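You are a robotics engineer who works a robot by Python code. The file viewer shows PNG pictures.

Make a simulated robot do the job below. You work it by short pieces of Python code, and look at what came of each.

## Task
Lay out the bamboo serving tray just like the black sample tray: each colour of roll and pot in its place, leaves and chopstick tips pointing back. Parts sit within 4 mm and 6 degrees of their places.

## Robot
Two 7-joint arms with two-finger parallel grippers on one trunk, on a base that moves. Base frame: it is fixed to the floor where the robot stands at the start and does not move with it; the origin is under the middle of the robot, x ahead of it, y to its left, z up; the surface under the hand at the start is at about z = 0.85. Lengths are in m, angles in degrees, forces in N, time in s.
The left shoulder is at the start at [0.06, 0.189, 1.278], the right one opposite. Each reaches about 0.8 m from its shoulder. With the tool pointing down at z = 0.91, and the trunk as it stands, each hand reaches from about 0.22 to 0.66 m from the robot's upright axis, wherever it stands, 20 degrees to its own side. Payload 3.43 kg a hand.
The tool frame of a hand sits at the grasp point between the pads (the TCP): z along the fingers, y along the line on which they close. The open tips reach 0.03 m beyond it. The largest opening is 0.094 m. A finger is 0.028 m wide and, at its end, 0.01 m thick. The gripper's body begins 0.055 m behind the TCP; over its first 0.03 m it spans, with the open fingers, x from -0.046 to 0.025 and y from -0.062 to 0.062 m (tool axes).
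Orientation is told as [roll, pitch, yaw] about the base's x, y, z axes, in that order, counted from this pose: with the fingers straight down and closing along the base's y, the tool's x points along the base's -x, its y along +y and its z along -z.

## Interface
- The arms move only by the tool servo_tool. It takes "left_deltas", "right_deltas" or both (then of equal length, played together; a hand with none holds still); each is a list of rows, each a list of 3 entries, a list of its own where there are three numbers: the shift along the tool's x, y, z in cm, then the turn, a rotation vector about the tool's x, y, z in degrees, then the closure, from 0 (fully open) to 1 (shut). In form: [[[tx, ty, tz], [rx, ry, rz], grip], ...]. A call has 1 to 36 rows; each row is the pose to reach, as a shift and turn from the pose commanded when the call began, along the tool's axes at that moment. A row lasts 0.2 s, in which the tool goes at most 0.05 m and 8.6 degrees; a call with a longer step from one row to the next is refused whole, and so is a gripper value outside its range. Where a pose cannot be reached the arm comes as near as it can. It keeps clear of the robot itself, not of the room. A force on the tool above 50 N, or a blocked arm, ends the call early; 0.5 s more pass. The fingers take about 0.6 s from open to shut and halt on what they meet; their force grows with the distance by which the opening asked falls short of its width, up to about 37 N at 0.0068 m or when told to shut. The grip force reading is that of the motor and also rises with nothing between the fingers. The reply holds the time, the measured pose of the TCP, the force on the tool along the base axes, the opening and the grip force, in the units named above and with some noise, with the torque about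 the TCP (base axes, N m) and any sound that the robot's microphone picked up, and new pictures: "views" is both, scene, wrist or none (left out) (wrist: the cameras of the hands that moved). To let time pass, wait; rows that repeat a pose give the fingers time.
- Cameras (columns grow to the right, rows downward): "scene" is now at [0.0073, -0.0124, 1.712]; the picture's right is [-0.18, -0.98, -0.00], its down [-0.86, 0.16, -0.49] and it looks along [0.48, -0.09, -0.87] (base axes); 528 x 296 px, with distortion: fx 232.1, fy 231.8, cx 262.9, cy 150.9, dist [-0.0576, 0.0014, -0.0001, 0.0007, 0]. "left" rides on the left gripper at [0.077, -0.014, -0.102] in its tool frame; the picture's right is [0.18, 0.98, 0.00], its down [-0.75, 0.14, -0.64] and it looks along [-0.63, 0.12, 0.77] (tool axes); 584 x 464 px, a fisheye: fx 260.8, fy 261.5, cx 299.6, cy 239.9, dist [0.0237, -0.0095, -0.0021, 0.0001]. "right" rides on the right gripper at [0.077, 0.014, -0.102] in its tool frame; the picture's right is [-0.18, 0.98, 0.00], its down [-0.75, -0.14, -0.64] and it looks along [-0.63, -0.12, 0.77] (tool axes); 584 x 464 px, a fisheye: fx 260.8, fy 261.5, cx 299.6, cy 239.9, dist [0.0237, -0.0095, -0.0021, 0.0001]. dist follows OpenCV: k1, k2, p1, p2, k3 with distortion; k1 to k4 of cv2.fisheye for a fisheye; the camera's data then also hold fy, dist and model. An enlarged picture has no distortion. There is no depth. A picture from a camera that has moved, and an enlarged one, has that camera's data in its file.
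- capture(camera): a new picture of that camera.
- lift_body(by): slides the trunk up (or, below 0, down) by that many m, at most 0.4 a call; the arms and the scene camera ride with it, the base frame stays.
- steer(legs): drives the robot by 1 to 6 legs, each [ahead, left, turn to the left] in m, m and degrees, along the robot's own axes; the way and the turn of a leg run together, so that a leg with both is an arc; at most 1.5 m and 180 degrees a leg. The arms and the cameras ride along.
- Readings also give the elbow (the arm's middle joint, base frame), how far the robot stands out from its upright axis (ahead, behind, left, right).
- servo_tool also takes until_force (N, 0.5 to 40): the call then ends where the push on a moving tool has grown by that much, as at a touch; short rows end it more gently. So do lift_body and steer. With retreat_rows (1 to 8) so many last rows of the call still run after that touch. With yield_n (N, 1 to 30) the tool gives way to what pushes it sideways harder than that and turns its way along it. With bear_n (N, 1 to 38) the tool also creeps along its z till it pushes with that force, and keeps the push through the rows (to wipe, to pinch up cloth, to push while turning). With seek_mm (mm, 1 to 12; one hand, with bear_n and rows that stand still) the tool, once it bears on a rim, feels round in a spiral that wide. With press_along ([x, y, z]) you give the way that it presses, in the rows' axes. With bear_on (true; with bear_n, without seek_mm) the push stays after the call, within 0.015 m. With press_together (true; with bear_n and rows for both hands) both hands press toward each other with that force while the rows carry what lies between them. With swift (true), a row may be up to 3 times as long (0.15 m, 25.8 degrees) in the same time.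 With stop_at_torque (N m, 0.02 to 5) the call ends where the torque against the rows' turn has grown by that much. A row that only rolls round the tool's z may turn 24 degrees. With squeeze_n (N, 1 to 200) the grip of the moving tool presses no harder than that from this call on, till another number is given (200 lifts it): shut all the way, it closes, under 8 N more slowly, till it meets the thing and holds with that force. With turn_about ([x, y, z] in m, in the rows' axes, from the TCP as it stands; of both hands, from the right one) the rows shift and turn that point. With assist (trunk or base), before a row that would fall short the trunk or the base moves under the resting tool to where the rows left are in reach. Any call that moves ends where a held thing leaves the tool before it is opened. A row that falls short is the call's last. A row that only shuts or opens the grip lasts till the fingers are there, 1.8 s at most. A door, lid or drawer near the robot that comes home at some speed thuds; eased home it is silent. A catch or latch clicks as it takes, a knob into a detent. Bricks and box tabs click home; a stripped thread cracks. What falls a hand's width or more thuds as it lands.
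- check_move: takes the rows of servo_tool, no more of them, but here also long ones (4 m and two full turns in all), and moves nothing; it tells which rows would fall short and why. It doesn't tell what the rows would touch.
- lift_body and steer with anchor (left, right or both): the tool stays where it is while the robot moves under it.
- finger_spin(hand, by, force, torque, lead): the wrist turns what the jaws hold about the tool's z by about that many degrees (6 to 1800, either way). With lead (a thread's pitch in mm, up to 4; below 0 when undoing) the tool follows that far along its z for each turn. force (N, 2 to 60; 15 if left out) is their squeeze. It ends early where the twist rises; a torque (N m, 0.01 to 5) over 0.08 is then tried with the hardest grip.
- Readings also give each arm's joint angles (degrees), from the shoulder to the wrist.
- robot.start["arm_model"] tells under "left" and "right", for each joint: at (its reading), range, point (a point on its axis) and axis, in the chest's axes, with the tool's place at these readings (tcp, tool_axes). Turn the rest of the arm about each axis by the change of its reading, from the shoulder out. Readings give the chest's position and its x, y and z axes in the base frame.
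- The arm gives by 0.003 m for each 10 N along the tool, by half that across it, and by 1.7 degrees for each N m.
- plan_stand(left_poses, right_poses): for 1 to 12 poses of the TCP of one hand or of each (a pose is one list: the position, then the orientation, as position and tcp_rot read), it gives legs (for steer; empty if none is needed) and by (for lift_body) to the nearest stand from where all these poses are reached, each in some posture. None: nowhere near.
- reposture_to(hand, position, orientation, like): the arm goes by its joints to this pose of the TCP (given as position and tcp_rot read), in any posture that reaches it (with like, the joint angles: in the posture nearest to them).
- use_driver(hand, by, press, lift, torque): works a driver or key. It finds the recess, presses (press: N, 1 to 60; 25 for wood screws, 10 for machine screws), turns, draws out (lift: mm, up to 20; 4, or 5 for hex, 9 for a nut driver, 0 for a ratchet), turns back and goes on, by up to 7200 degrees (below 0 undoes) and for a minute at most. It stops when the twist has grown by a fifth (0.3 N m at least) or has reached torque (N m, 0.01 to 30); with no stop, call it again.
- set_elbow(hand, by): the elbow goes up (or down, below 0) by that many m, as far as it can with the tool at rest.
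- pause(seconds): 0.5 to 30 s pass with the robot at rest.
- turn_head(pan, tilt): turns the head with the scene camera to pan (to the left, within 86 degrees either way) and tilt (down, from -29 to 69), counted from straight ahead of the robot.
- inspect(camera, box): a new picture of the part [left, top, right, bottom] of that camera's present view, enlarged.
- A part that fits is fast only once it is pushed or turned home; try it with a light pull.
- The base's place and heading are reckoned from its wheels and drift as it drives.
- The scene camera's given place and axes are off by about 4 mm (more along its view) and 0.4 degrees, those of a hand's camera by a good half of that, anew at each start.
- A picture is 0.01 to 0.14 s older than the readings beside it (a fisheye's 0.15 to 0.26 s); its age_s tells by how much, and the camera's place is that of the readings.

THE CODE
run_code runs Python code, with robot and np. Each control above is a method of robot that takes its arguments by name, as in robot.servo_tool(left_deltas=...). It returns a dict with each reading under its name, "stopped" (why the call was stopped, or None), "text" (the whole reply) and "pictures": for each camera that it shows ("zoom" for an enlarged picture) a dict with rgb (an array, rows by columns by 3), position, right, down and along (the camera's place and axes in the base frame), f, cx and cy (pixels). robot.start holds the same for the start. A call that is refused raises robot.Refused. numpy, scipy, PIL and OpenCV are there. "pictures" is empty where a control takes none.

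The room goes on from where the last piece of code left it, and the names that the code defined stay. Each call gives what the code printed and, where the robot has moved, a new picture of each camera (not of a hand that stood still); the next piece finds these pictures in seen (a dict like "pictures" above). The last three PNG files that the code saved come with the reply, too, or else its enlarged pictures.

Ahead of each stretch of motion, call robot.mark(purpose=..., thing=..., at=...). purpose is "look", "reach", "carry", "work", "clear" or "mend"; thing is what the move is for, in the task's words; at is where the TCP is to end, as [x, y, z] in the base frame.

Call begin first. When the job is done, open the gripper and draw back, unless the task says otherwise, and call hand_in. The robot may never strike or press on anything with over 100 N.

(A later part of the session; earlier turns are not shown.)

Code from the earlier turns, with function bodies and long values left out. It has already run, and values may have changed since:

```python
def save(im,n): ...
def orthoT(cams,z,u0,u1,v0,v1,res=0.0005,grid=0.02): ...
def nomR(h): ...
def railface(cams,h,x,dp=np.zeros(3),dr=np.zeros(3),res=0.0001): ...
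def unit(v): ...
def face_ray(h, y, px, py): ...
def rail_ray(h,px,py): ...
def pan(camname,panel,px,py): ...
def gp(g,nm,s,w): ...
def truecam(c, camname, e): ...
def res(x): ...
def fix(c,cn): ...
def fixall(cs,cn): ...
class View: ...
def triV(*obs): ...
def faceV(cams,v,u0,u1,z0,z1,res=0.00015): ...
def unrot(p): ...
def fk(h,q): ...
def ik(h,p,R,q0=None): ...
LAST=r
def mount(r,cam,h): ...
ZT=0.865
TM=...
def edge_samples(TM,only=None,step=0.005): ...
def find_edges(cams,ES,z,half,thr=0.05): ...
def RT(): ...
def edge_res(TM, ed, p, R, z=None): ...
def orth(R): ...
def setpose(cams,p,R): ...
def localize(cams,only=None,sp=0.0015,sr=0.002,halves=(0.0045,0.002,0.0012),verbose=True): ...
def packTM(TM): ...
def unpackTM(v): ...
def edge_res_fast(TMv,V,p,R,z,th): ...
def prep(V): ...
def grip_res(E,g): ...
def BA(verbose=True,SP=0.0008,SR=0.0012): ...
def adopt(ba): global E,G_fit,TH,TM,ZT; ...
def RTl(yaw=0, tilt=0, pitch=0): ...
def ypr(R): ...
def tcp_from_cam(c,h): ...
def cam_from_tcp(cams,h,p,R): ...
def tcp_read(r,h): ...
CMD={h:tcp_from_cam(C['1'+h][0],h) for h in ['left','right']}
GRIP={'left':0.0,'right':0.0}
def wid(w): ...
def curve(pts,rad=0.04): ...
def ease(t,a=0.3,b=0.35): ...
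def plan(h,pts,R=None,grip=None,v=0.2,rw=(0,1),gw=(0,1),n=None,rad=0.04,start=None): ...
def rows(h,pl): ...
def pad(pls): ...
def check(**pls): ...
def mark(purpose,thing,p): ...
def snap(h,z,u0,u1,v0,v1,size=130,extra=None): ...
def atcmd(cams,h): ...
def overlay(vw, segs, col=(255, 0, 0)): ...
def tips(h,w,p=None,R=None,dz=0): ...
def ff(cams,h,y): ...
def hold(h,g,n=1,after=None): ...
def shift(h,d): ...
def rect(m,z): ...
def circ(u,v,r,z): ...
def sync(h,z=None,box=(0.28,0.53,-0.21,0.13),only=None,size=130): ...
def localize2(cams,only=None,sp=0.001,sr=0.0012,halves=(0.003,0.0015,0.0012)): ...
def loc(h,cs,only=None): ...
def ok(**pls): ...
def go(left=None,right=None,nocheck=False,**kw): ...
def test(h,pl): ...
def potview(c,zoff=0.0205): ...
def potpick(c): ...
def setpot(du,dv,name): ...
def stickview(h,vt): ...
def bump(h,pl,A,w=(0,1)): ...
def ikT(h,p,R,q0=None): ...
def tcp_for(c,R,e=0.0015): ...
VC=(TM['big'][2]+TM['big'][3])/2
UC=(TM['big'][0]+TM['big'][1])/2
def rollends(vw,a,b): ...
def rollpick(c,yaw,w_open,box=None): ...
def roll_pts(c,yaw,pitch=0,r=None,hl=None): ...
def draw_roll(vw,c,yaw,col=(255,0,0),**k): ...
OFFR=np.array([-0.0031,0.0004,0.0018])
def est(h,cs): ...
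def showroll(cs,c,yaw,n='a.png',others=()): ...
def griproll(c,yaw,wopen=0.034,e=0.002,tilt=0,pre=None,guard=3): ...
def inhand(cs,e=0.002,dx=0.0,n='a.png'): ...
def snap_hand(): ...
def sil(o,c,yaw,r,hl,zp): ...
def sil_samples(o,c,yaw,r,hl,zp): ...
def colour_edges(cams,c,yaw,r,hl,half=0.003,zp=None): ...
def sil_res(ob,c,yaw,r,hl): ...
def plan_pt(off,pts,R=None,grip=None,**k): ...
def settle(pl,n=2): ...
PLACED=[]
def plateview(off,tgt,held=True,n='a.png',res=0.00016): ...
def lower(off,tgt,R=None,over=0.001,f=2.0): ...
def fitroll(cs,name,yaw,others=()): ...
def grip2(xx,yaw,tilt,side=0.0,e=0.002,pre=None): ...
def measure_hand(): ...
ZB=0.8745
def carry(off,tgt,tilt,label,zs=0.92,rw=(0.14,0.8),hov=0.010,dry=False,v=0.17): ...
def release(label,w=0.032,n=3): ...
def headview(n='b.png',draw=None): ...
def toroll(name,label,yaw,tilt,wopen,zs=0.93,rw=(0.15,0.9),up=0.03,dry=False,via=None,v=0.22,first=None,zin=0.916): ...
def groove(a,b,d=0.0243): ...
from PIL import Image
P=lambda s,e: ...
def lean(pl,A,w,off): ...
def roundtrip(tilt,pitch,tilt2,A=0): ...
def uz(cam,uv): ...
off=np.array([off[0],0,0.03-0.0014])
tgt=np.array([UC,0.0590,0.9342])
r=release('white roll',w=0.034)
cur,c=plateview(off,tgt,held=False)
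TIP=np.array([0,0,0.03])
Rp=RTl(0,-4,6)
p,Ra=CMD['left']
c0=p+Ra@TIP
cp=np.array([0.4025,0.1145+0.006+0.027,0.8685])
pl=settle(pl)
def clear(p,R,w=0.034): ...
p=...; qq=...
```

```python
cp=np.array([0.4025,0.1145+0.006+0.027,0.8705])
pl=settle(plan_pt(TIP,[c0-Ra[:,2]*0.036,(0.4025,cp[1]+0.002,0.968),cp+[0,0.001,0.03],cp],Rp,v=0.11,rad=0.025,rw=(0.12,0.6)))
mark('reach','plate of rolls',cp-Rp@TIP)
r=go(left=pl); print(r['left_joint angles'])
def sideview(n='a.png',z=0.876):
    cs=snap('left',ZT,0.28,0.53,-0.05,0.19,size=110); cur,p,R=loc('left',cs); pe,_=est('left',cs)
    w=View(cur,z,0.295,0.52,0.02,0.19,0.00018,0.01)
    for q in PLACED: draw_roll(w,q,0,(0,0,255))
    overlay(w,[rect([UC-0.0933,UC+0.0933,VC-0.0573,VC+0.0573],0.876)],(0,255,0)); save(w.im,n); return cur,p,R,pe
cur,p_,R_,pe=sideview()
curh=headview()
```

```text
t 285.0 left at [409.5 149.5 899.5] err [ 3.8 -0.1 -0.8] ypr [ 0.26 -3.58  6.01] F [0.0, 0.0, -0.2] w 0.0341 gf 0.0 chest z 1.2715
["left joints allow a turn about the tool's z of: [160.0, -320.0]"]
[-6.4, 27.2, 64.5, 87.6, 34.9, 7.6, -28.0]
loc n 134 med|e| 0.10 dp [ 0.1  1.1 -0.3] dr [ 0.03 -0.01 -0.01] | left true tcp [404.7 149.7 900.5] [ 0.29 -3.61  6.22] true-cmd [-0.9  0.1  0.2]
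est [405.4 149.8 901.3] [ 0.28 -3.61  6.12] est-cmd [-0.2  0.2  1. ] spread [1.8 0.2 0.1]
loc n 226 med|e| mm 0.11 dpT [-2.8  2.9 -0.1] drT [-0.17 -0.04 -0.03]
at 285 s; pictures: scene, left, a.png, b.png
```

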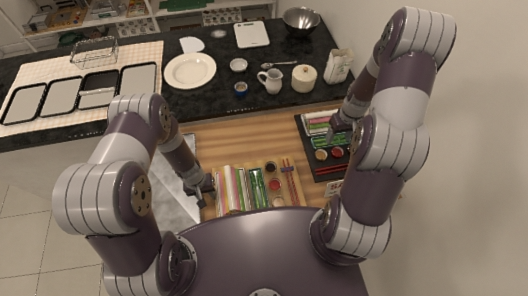

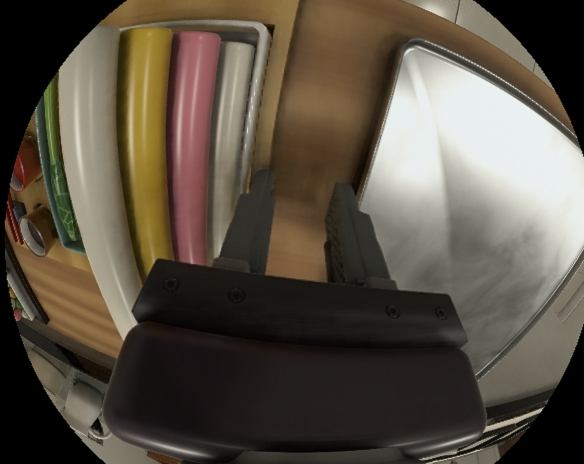

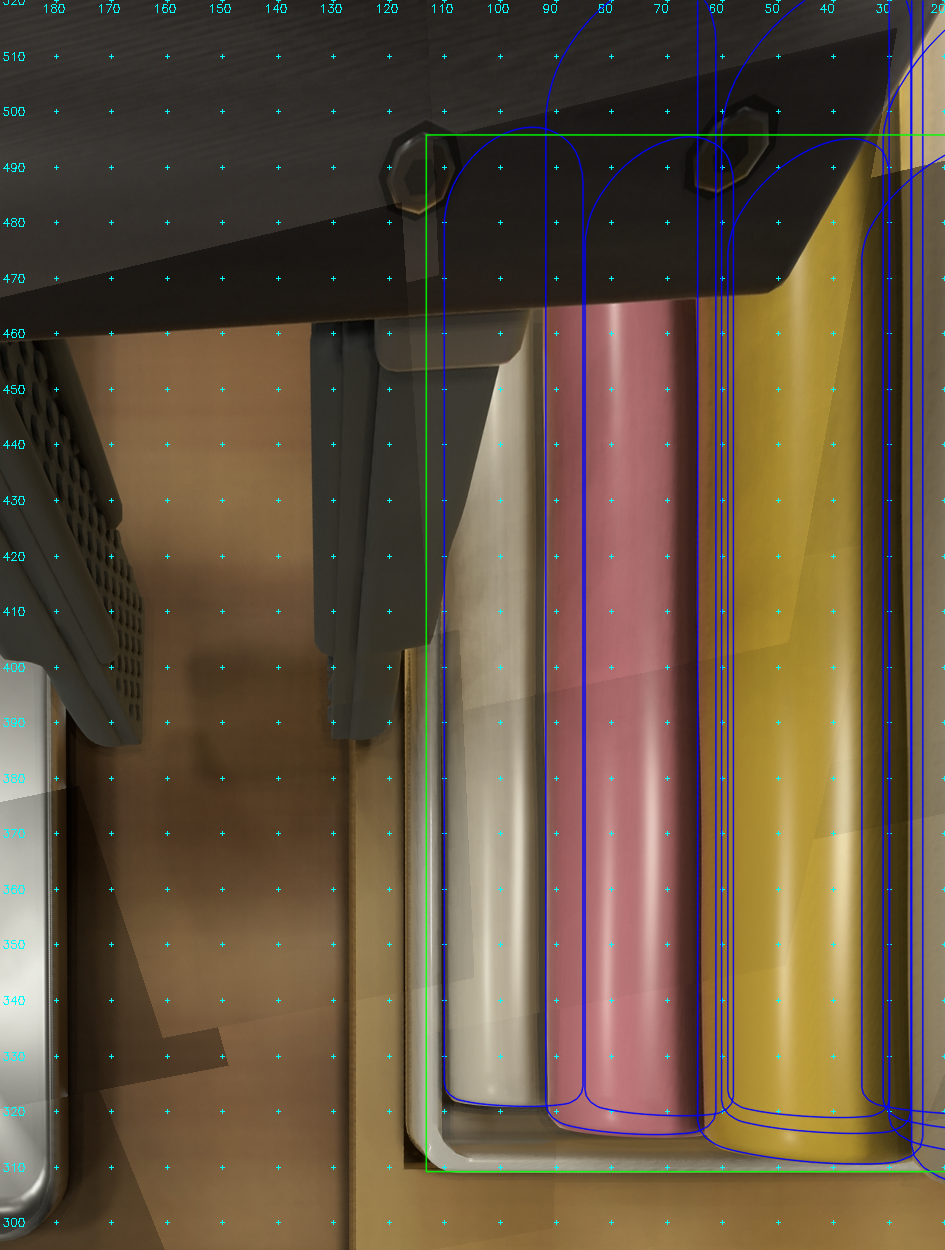

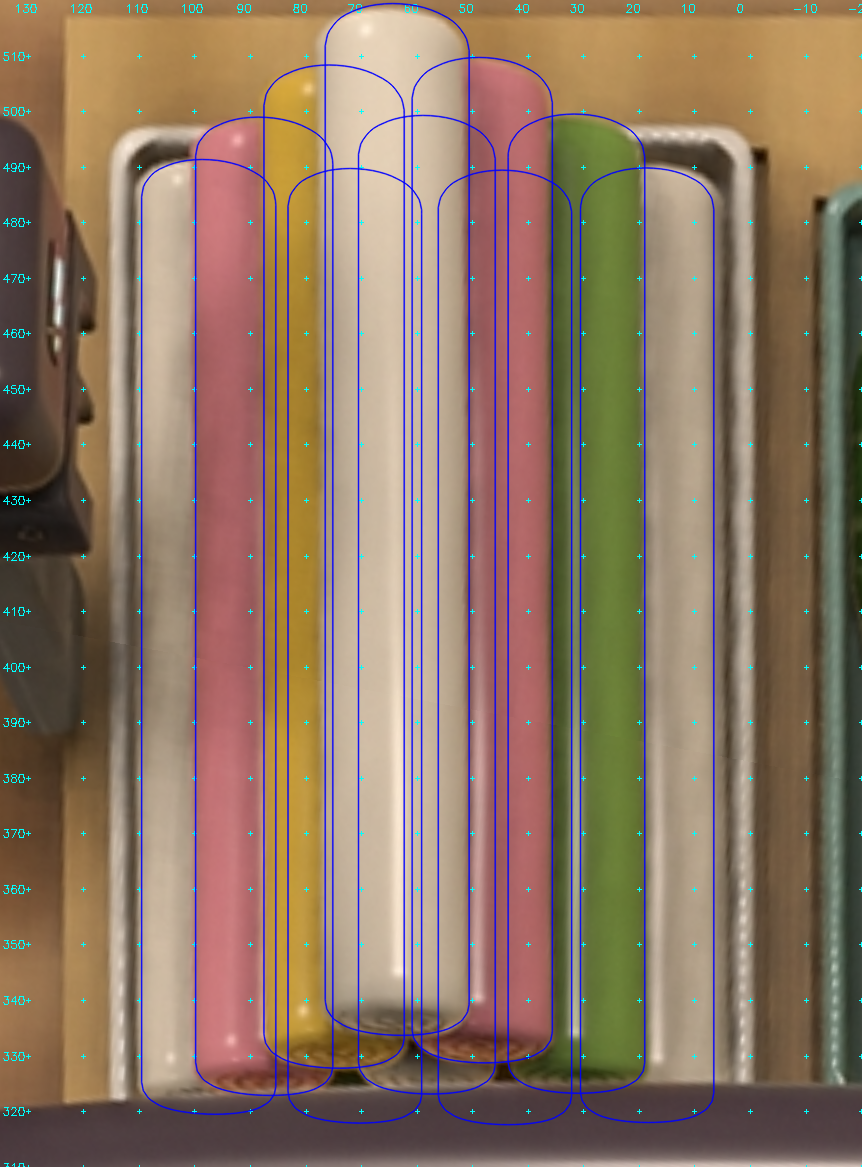

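```python
p,R=CMD['left']; P_PRE=(p.copy(),R.copy())
mark('work','plate of rolls',p+[0,-0.0085,-0.001])
pl=[(p+[0,-d/1000,-min(d,3)/3*0.001],R,GRIP['left']) for d in (1.5,3,4,4.8,5.6,6.4,7.1,7.8,8.5)]
r=go(left=settle(pl),until_force=5.5); print(r.get('left_mean force'))
cur,p_,R_,pe=sideview()
curh=headview()
```

```text
t 287.6 left at [408.6 143.4 899.8] err [2.9 2.3 0.5] ypr [ 0.26 -3.58  6.01] F [0.4, 1.7, -0.1] w 0.0335 gf 0.0 chest z 1.2718
STOPPED stopped in row 10 (left hand): the force on the tool changed by as much as was asked; the commanded pose now lies on the row's line, as far along as the tool got
["left joints allow a turn about the tool's z of: [170.0, -320.0]", "stopped in row 10 (left hand): the force on the tool changed by as much as was asked; the commanded pose now lies on the row's line, as far along as the tool got"]
None
loc n 131 med|e| 0.08 dp [-0.3 -0.2  0.9] dr [-0.01 -0.   -0.  ] | left true tcp [405.7 142.9 900.7] [ 0.28 -3.53  6.14] true-cmd [-2.9 -0.5  0.9]
est [405.7 144.  900.9] [ 0.27 -3.55  6.08] est-cmd [-2.9  0.6  1.1] spread [-0.5 -0.4  1.4]
loc n 242 med|e| mm 0.11 dpT [-2.8  2.8 -0.5] drT [-0.17 -0.06 -0.02]
at 288 s; pictures: scene, left, a.png, b.png
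```

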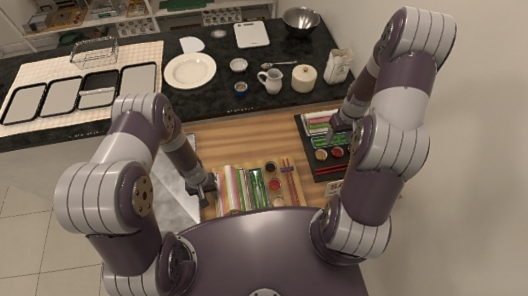

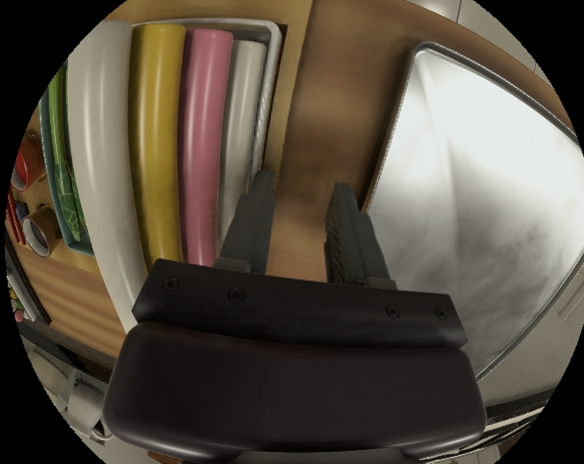

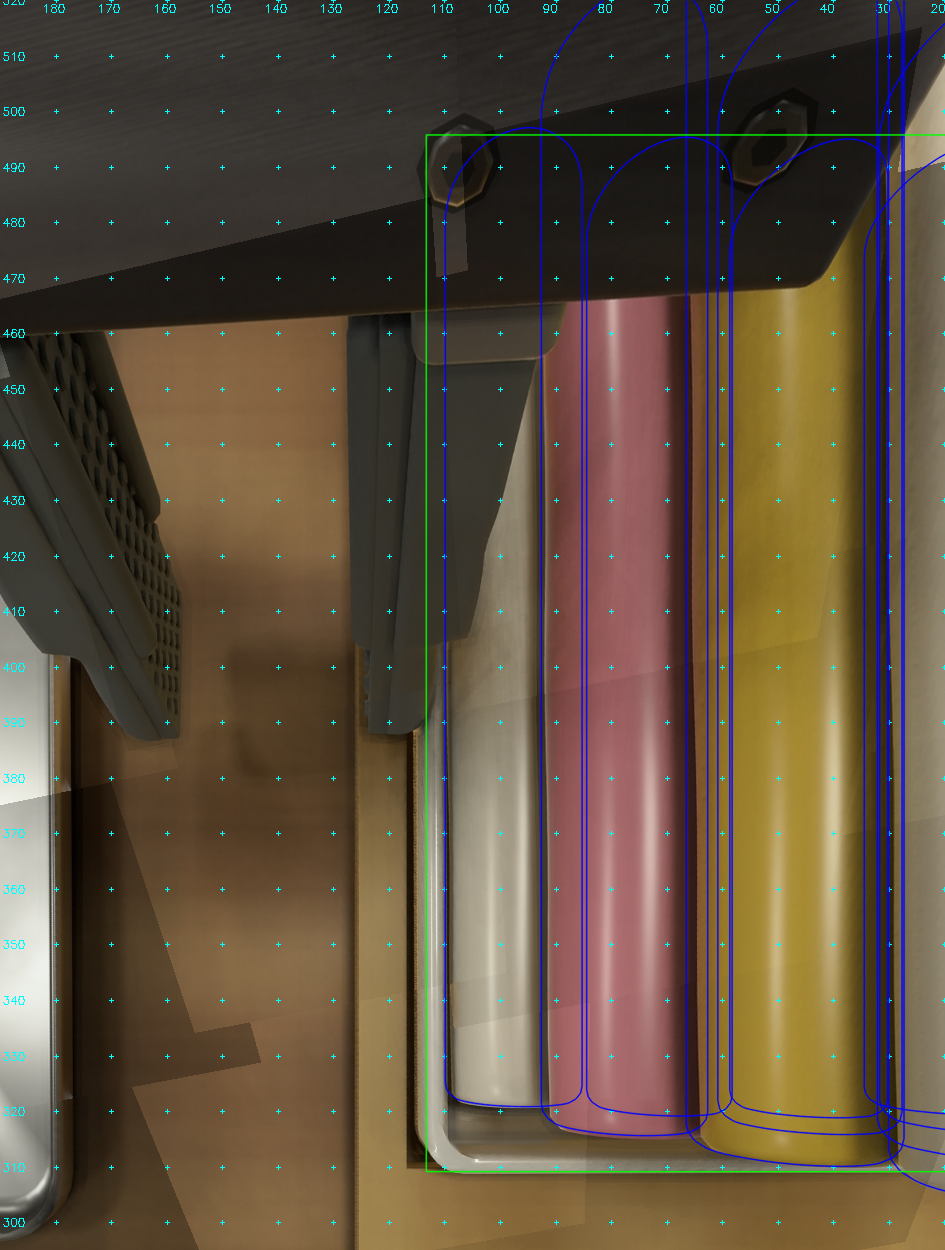

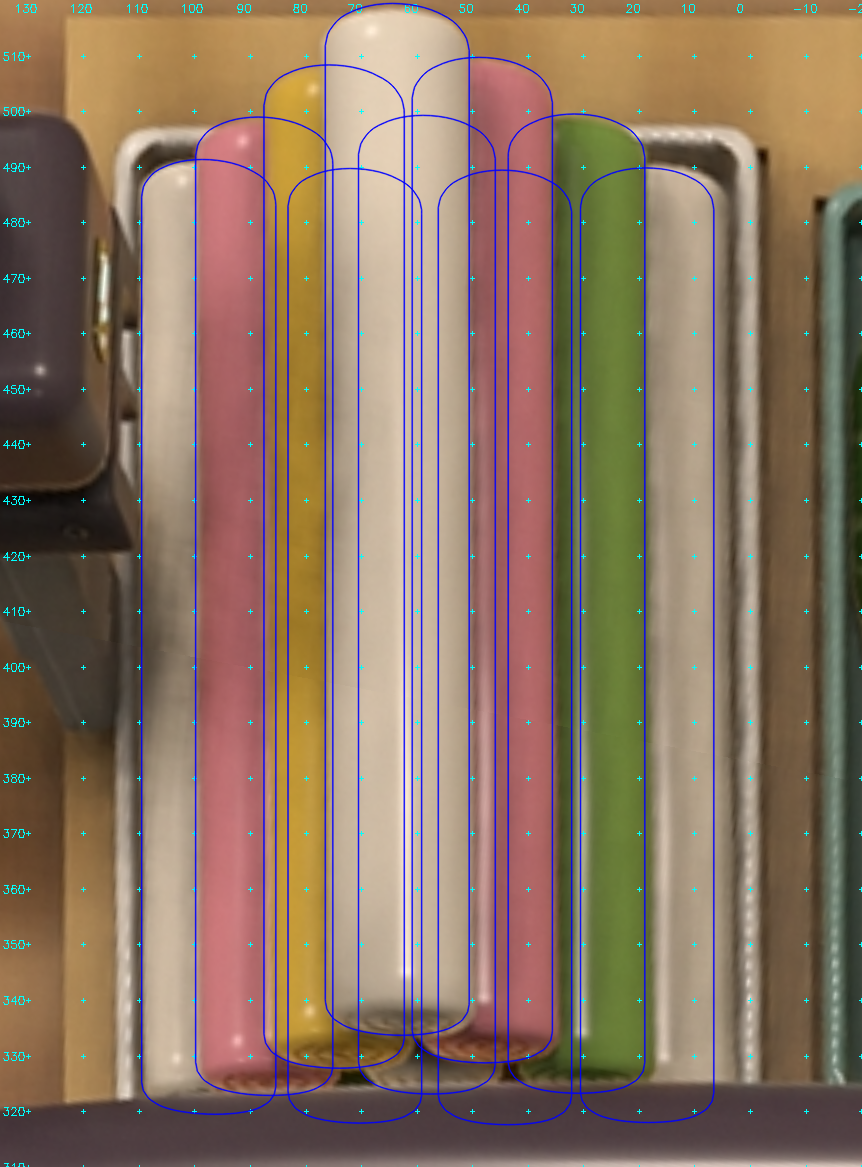

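```python
p,R=CMD['left']
mark('work','plate of rolls',p+OFFR+[0,-0.0027,0])
pl=[(p+[0,-d/1000,0],R,GRIP['left']) for d in (0.9,1.6,2.2,2.7,2.7)]
r=go(left=pl,until_force=6.0); print(r.get('left_mean force'))
cur,p_,R_,pe=sideview()
curh=headview()
```

```text
t 288.7 left at [408.7 142.9 899.7] err [ 0.2  2.2 -0.1] ypr [ 0.26 -3.58  6.01] F [1.1, 3.6, 3.3] w 0.0332 gf 0.0 chest z 1.2722
["left joints allow a turn about the tool's z of: [170.0, -310.0]"]
None
loc n 124 med|e| 0.07 dp [-0.4 -0.1  0.9] dr [-0.01 -0.01 -0.02] | left true tcp [405.6 142.5 900.5] [ 0.25 -3.56  6.14] true-cmd [-2.9  1.8  0.7]
est [405.8 143.5 900.8] [ 0.27 -3.56  6.08] est-cmd [-2.7  2.8  1. ] spread [-0.4 -0.4  1.5]
loc n 232 med|e| mm 0.11 dpT [-2.6  3.2 -0.4] drT [-0.19 -0.04 -0.03]
at 289 s; pictures: scene, a.png, b.png
```

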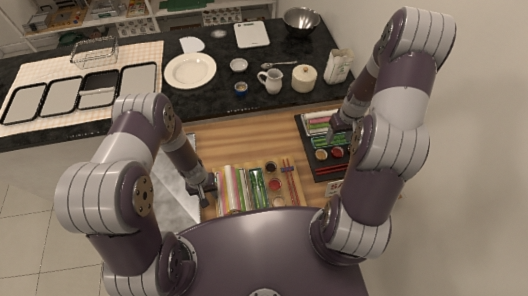

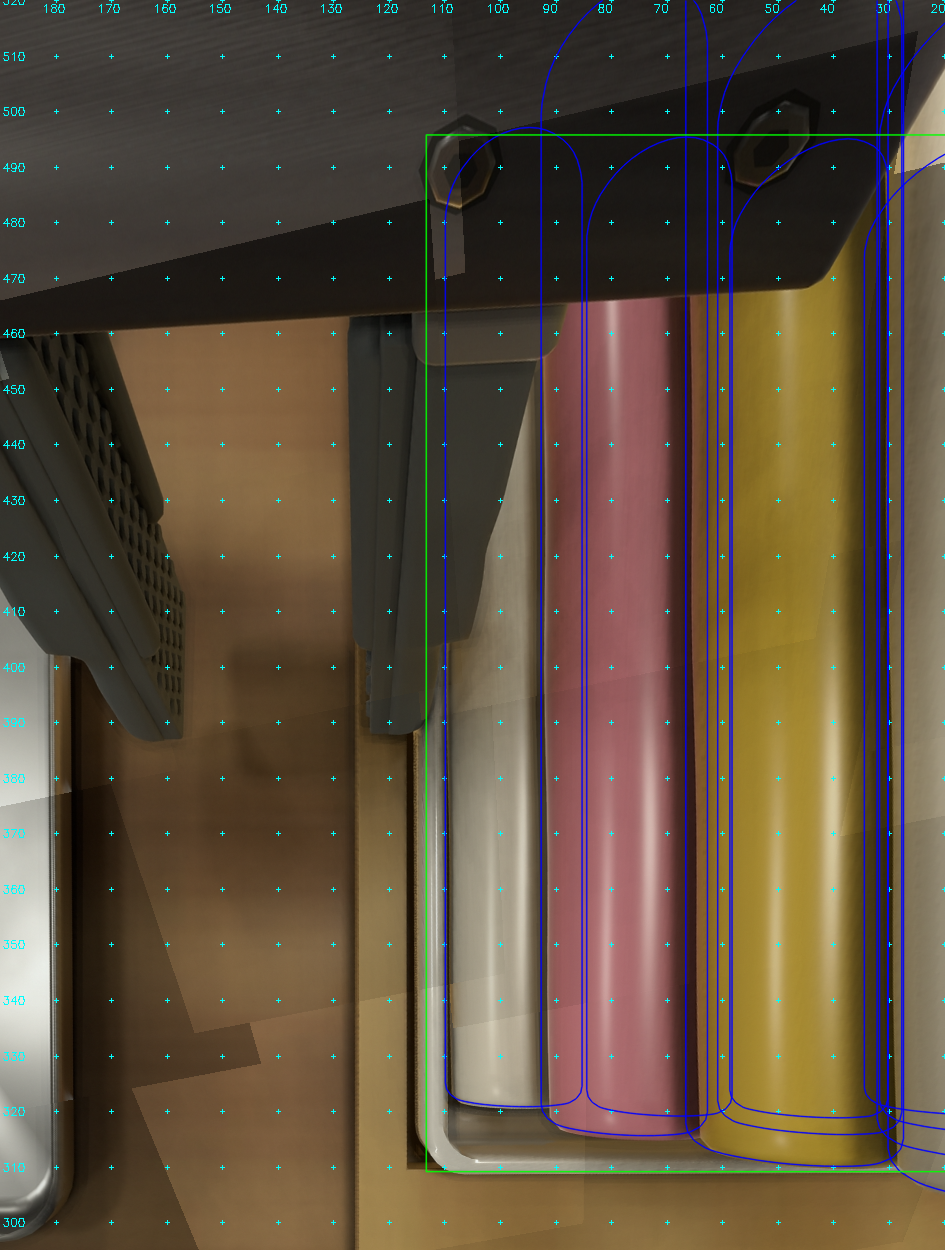

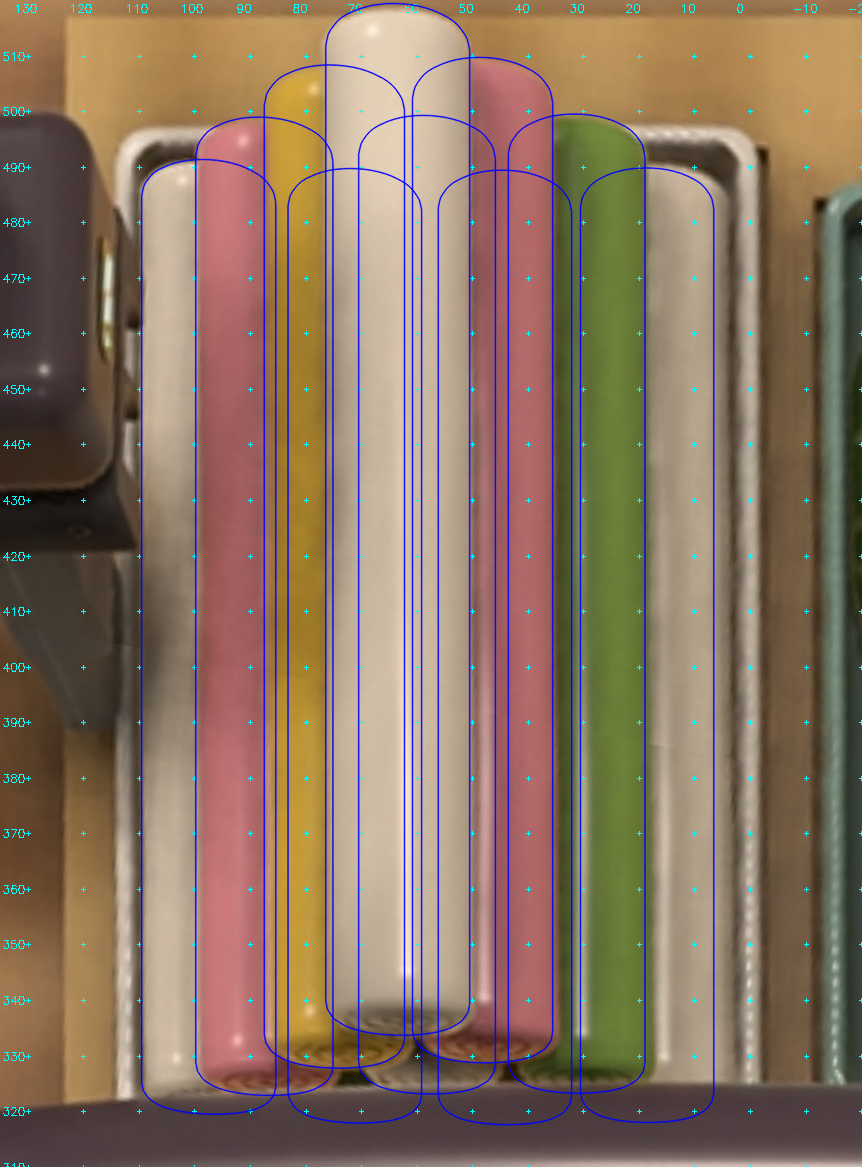

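```python
p,R=CMD['left']
pl=[(p+[0,-d/1000,d/2.2*0.0006],R,GRIP['left']) for d in (0.9,1.6,2.2,2.2)]
r=go(left=pl,until_force=4.5)
cur,p_,R_,pe=sideview()
curh=headview()
```

```text
t 290.0 left at [409.  141.  899.7] err [ 0.4  2.5 -0.7] ypr [ 0.26 -3.48  6.11] F [0.5, 2.1, -0.3] w 0.0336 gf 0.0 chest z 1.2721
STOPPED stopped in row 4 (left hand): the force on the tool changed by as much as was asked; the commanded pose now lies on the row's line, as far along as the tool got
["left joints allow a turn about the tool's z of: [170.0, -310.0]", "stopped in row 4 (left hand): the force on the tool changed by as much as was asked; the commanded pose now lies on the row's line, as far along as the tool got"]
loc n 132 med|e| 0.09 dp [-0.3  0.1 -0. ] dr [-0.01  0.01 -0.05] | left true tcp [406. 141. 901.] [ 0.3  -3.43  6.05] true-cmd [-2.9 -0.   1.3]
est [406.1 141.8 901.5] [ 0.3  -3.45  6.08] est-cmd [-2.9  0.7  1.8] spread [-0.5 -0.7 -0.1]
loc n 236 med|e| mm 0.09 dpT [-3.3  0.9 -0.4] drT [-0.05 -0.08  0.01]
at 290 s; pictures: scene, a.png, b.png
```

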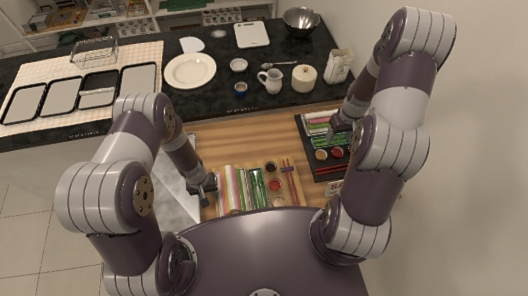

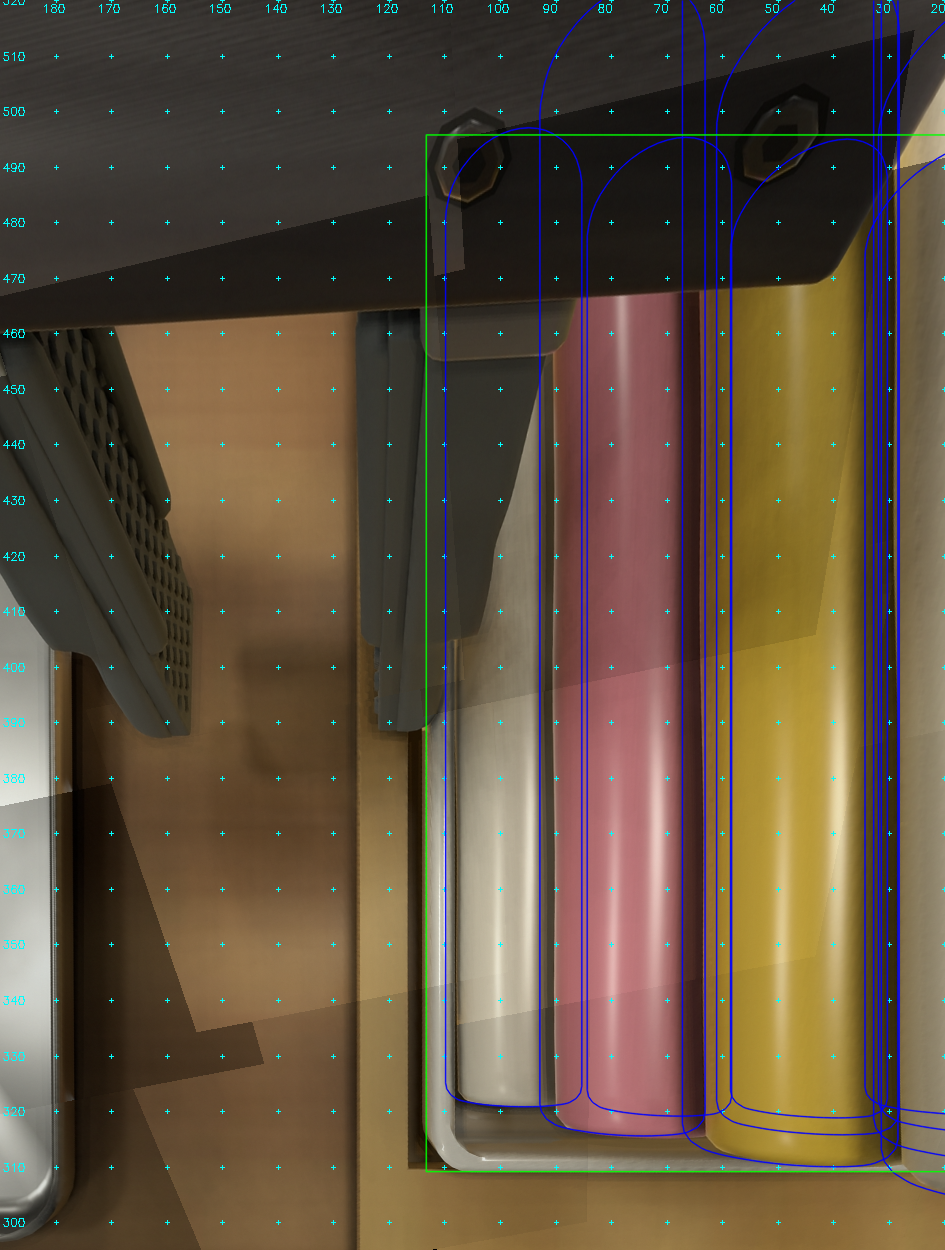

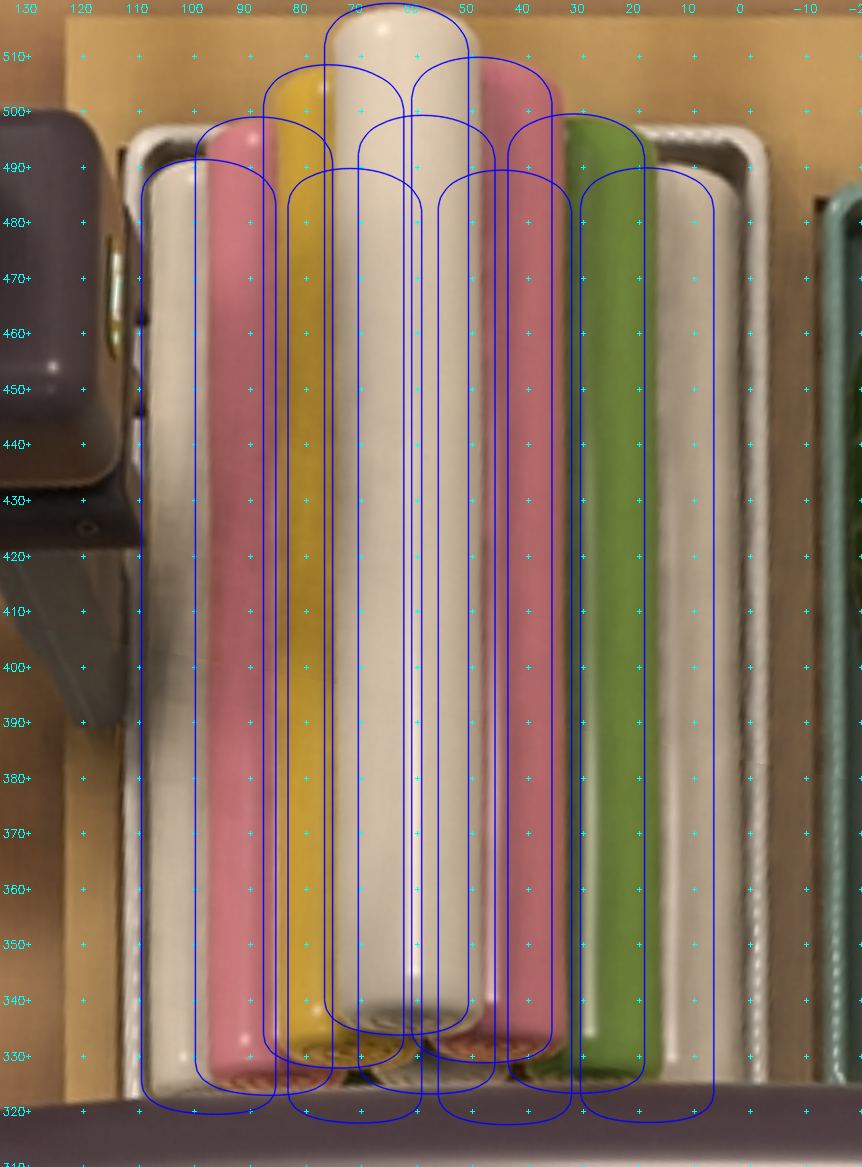

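```python
CMD['left']=(p_,R_); c0=p_+R_@TIP
end=np.array([0.46,0.27,0.99]); Re=RTl(0,0,5)
pl=plan_pt(TIP,[c0+[0,0.008,0.004],c0+[0.004,0.022,0.05],end],Re,v=0.14,rad=0.02,rw=(0.3,1))
k=next(i for i,(a_,b_,g) in enumerate(pl) if (a_+b_@TIP)[1]>0.185)
pl=[(a_,b_,g if i<k else 0.0) for i,(a_,b_,g) in enumerate(pl)]
qq=np.array(LAST['left_joint angles'])
for a_,b_,g in pl:
    qq=ikT('left',a_,b_,qq)[0]; print(np.round((a_+b_@TIP)*1000,1),round(g,2),np.round(qq[4:6]),clear(a_,b_,0.094*(1-g)))
mark('clear','plate of rolls',end-Re@TIP)
r=go(left=pl)
for i in range(10): PLACED[i]=PLACED[i]+[0,-0.0024,0]
TARGET=[np.array([UC,VC+d/1000,z]) for d,z in ((39,.8745),(13,.8745),(-13,.8745),(-39,.8745),(26,.8945),(0,.8945),(-26,.8945),(13,.9145),(-13,.9145),(0,.9345))]
ss=snap('scene',0.87,0.28,0.55,-0.23,0.14,size=88)
cur,_=localize(fixall(ss,'scene'),only=['tray','rest','big','nar'],sp=0.003,sr=0.002,halves=(0.004,0.002,0.0012))
w=View(cur,ZB,0.29,0.54,-0.22,0.135,0.00024,0.02)
for q in TARGET: draw_roll(w,q,0,(0,0,255))
save(w.im,'a.png')
```

```text
[403.  144.6 875.1] 0.64 [35.  7.] 8.0
[404.1 151.4 889.3] 0.64 [32.  8.] 18.6
[406.7 159.6 912.4] 0.64 [27.  8.] 38.5
[414.6 177.1 931.3] 0.64 [19. 10.] 62.5
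[425.1 198.4 944.8] 0.0 [11. 12.] 64.4
[435.5 219.8 958.2] 0.0 [ 5. 15.] 88.9
[445.7 240.6 971.4] 0.0 [ 2. 19.] 113.1
[453.4 256.5 981.5] 0.0 [-1. 21.] 131.4
[458.2 266.3 987.7] 0.0 [-2. 22.] 142.6
[460. 270. 990.] 0.0 [-3. 23.] 146.8
t 293.0 left at [ 464.7  269.7 1017.7] err [ 2.1 -0.3 -2.2] ypr [ 0.2 -0.2  5.1] F [-0.2, 0.3, 0.1] w 0.0939 gf 0.1 chest z 1.2722
["left joints allow a turn about the tool's z of: [160.0, -180.0]"]
loc n 269 med|e| mm 0.08 dpT [-2.5  0.6 -0.3] drT [-0.03 -0.03  0.01]
at 293 s; pictures: scene, left, a.png
```

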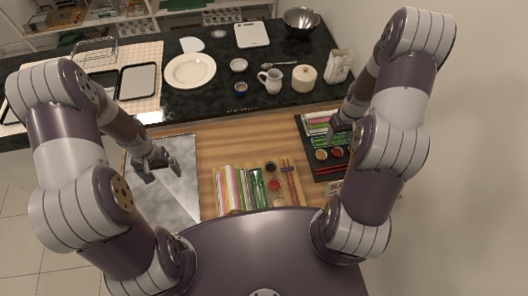

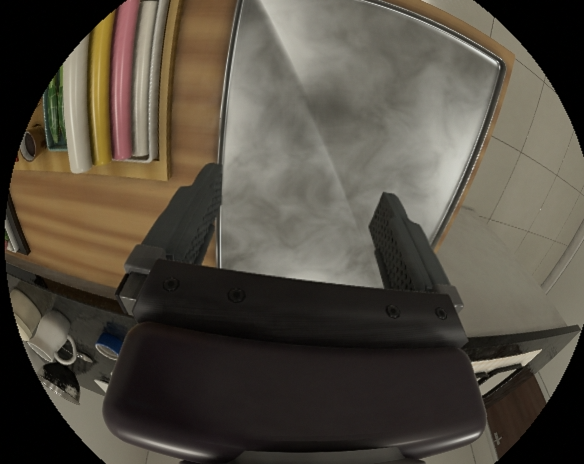

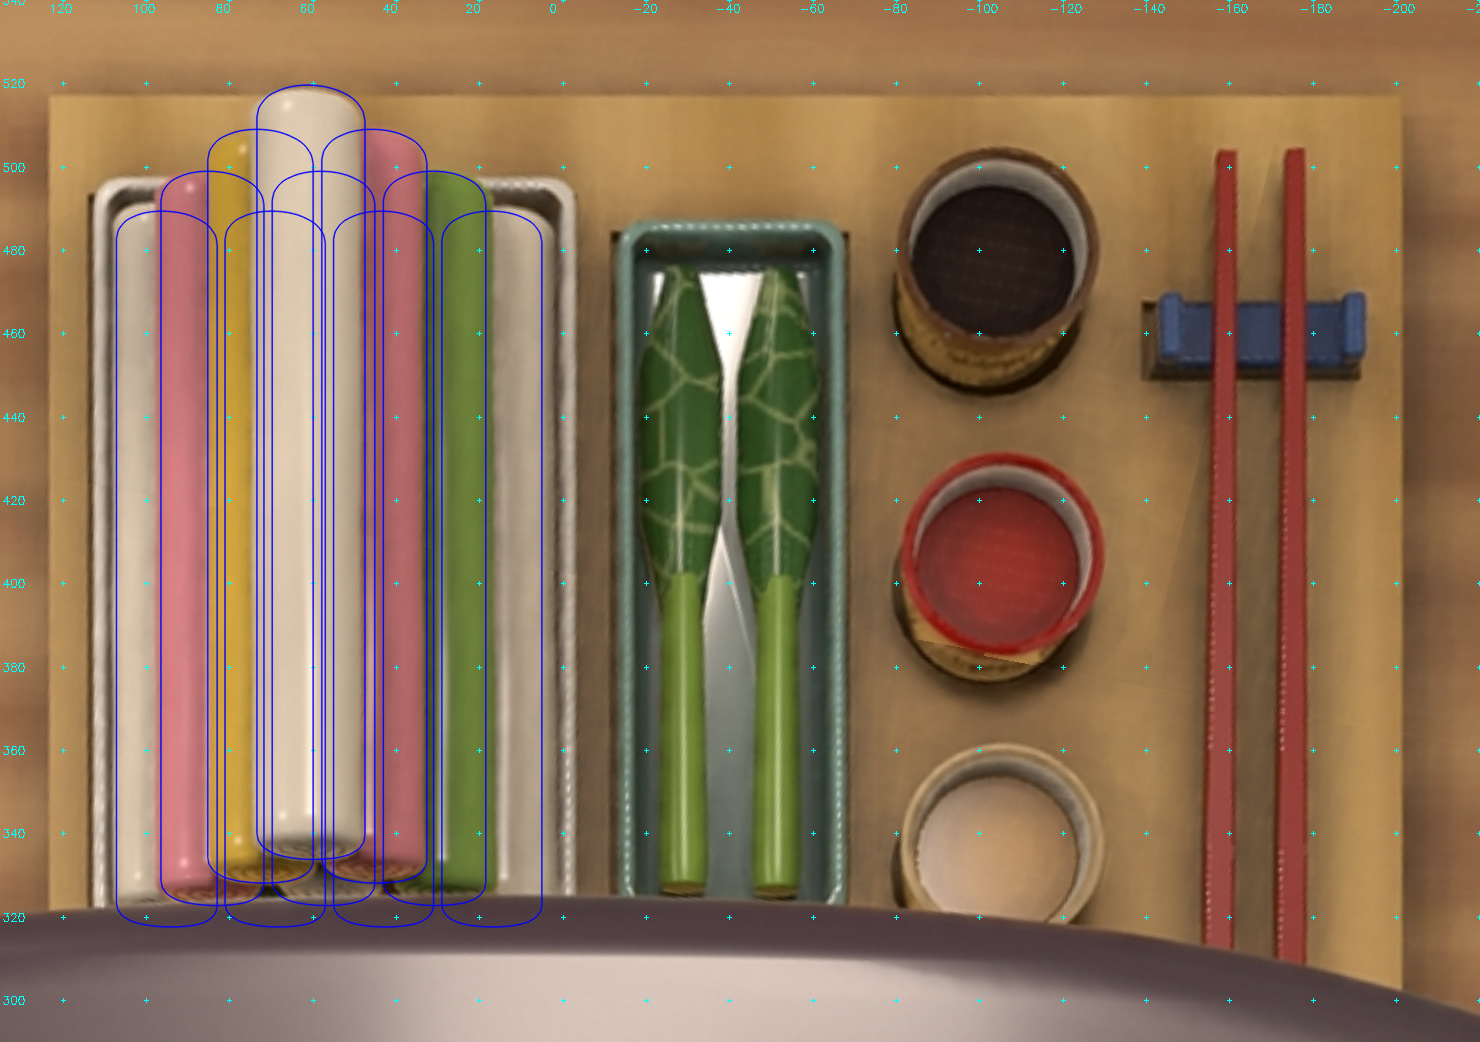

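```python
w=View(cur,ZB,0.315,0.525,-0.012,0.128,0.00014,0.005)
for q in (TARGET[0],TARGET[3]): draw_roll(w,q,0,(0,0,255))
save(w.im,'a.png')
im=orthoT(cur,ZB,0.33,0.48,-0.01,0.125,0.0001,None) if False else View(cur,ZB,0.33,0.48,-0.01,0.125,0.0001,10).im
im=im.astype(float); vs=0.125-0.0001*np.arange(im.shape[1])
import matplotlib
```

```text
Traceback (most recent call last):
  File "code147", line 6, in <module>
    import matplotlib
ModuleNotFoundError: No module named 'matplotlib'
at 293 s; pictures: a.png
```

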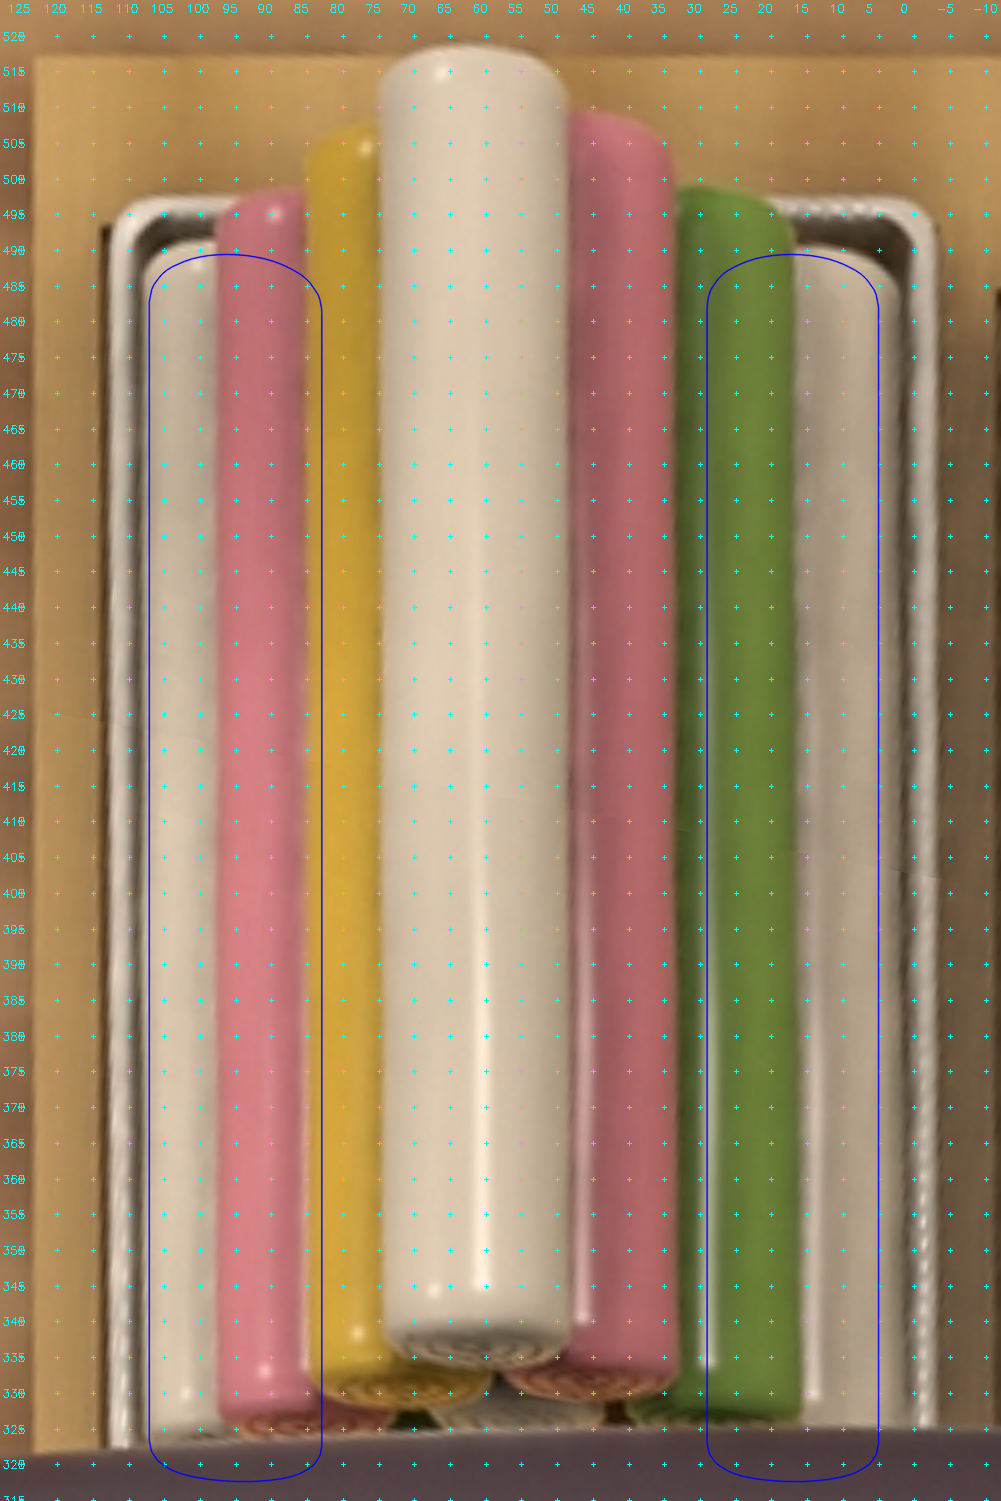

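```python
g=im.mean(2); n=g.shape[0]
for a_,b_ in ((0,n//3),(n//3,2*n//3),(2*n//3,n)):
    pr=g[a_+5:b_-5].mean(0); d=np.gradient(pr)
    def edge(lo,hi,s):
        m=(vs>lo)&(vs<hi); k=np.flatnonzero(m); return round(vs[k[np.argmax(s*d[k])]]*1000,1)
    print('u %.0f'%((0.48-(a_+b_)/2*0.0001)*1000),'left roll edge',edge(0.105,0.1095,1),'right roll edge',edge(0.0,0.006,-1),'plate',edge(0.111,0.115,1),edge(-0.007,-0.002,-1),'tray',edge(0.121,0.1249,1))
print(TM.keys() if isinstance(TM,dict) else TM)
b=robot.inspect(camera='scene',box=[285,100,385,200])['pictures']['zoom']['rgb']; Image.fromarray(b).save('a.png')
c=robot.capture(camera='right')['pictures']['right']['rgb']; Image.fromarray(c).resize((1460,1160),Image.BICUBIC).save('b.png')
```

```text
u 455 left roll edge 108.0 right roll edge 2.2 plate 112.6 -3.0 tray 123.3
u 405 left roll edge 108.1 right roll edge 2.1 plate 112.7 -3.0 tray 123.3
u 355 left roll edge 108.0 right roll edge 1.7 plate 112.7 -2.9 tray 123.3
dict_keys(['tray', 'big', 'nar', 'rest', 'c1', 'c2', 'c3'])
at 293 s; pictures: a.png, b.png
```

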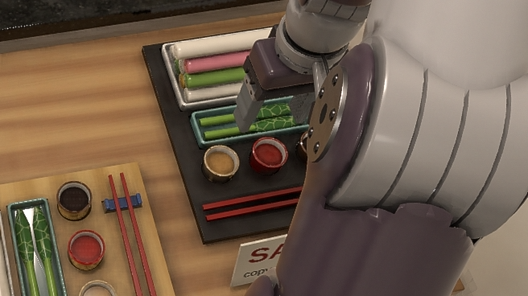

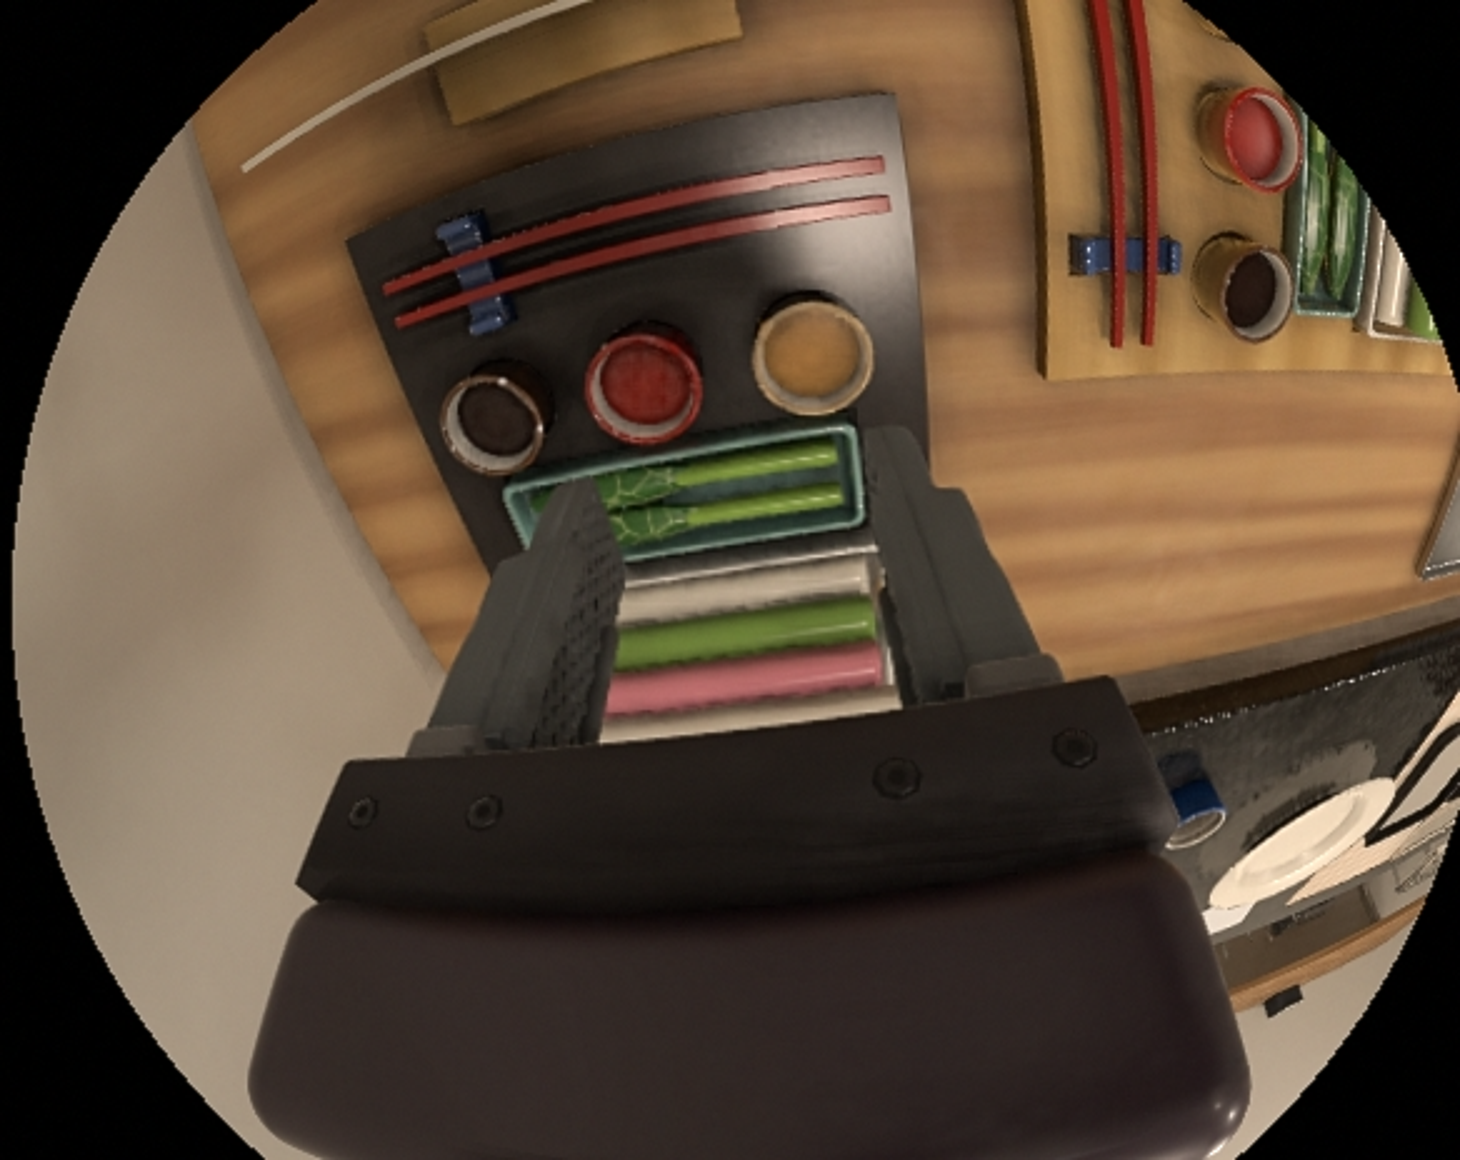

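Request:
hand_in()

```text
Handed in.
```

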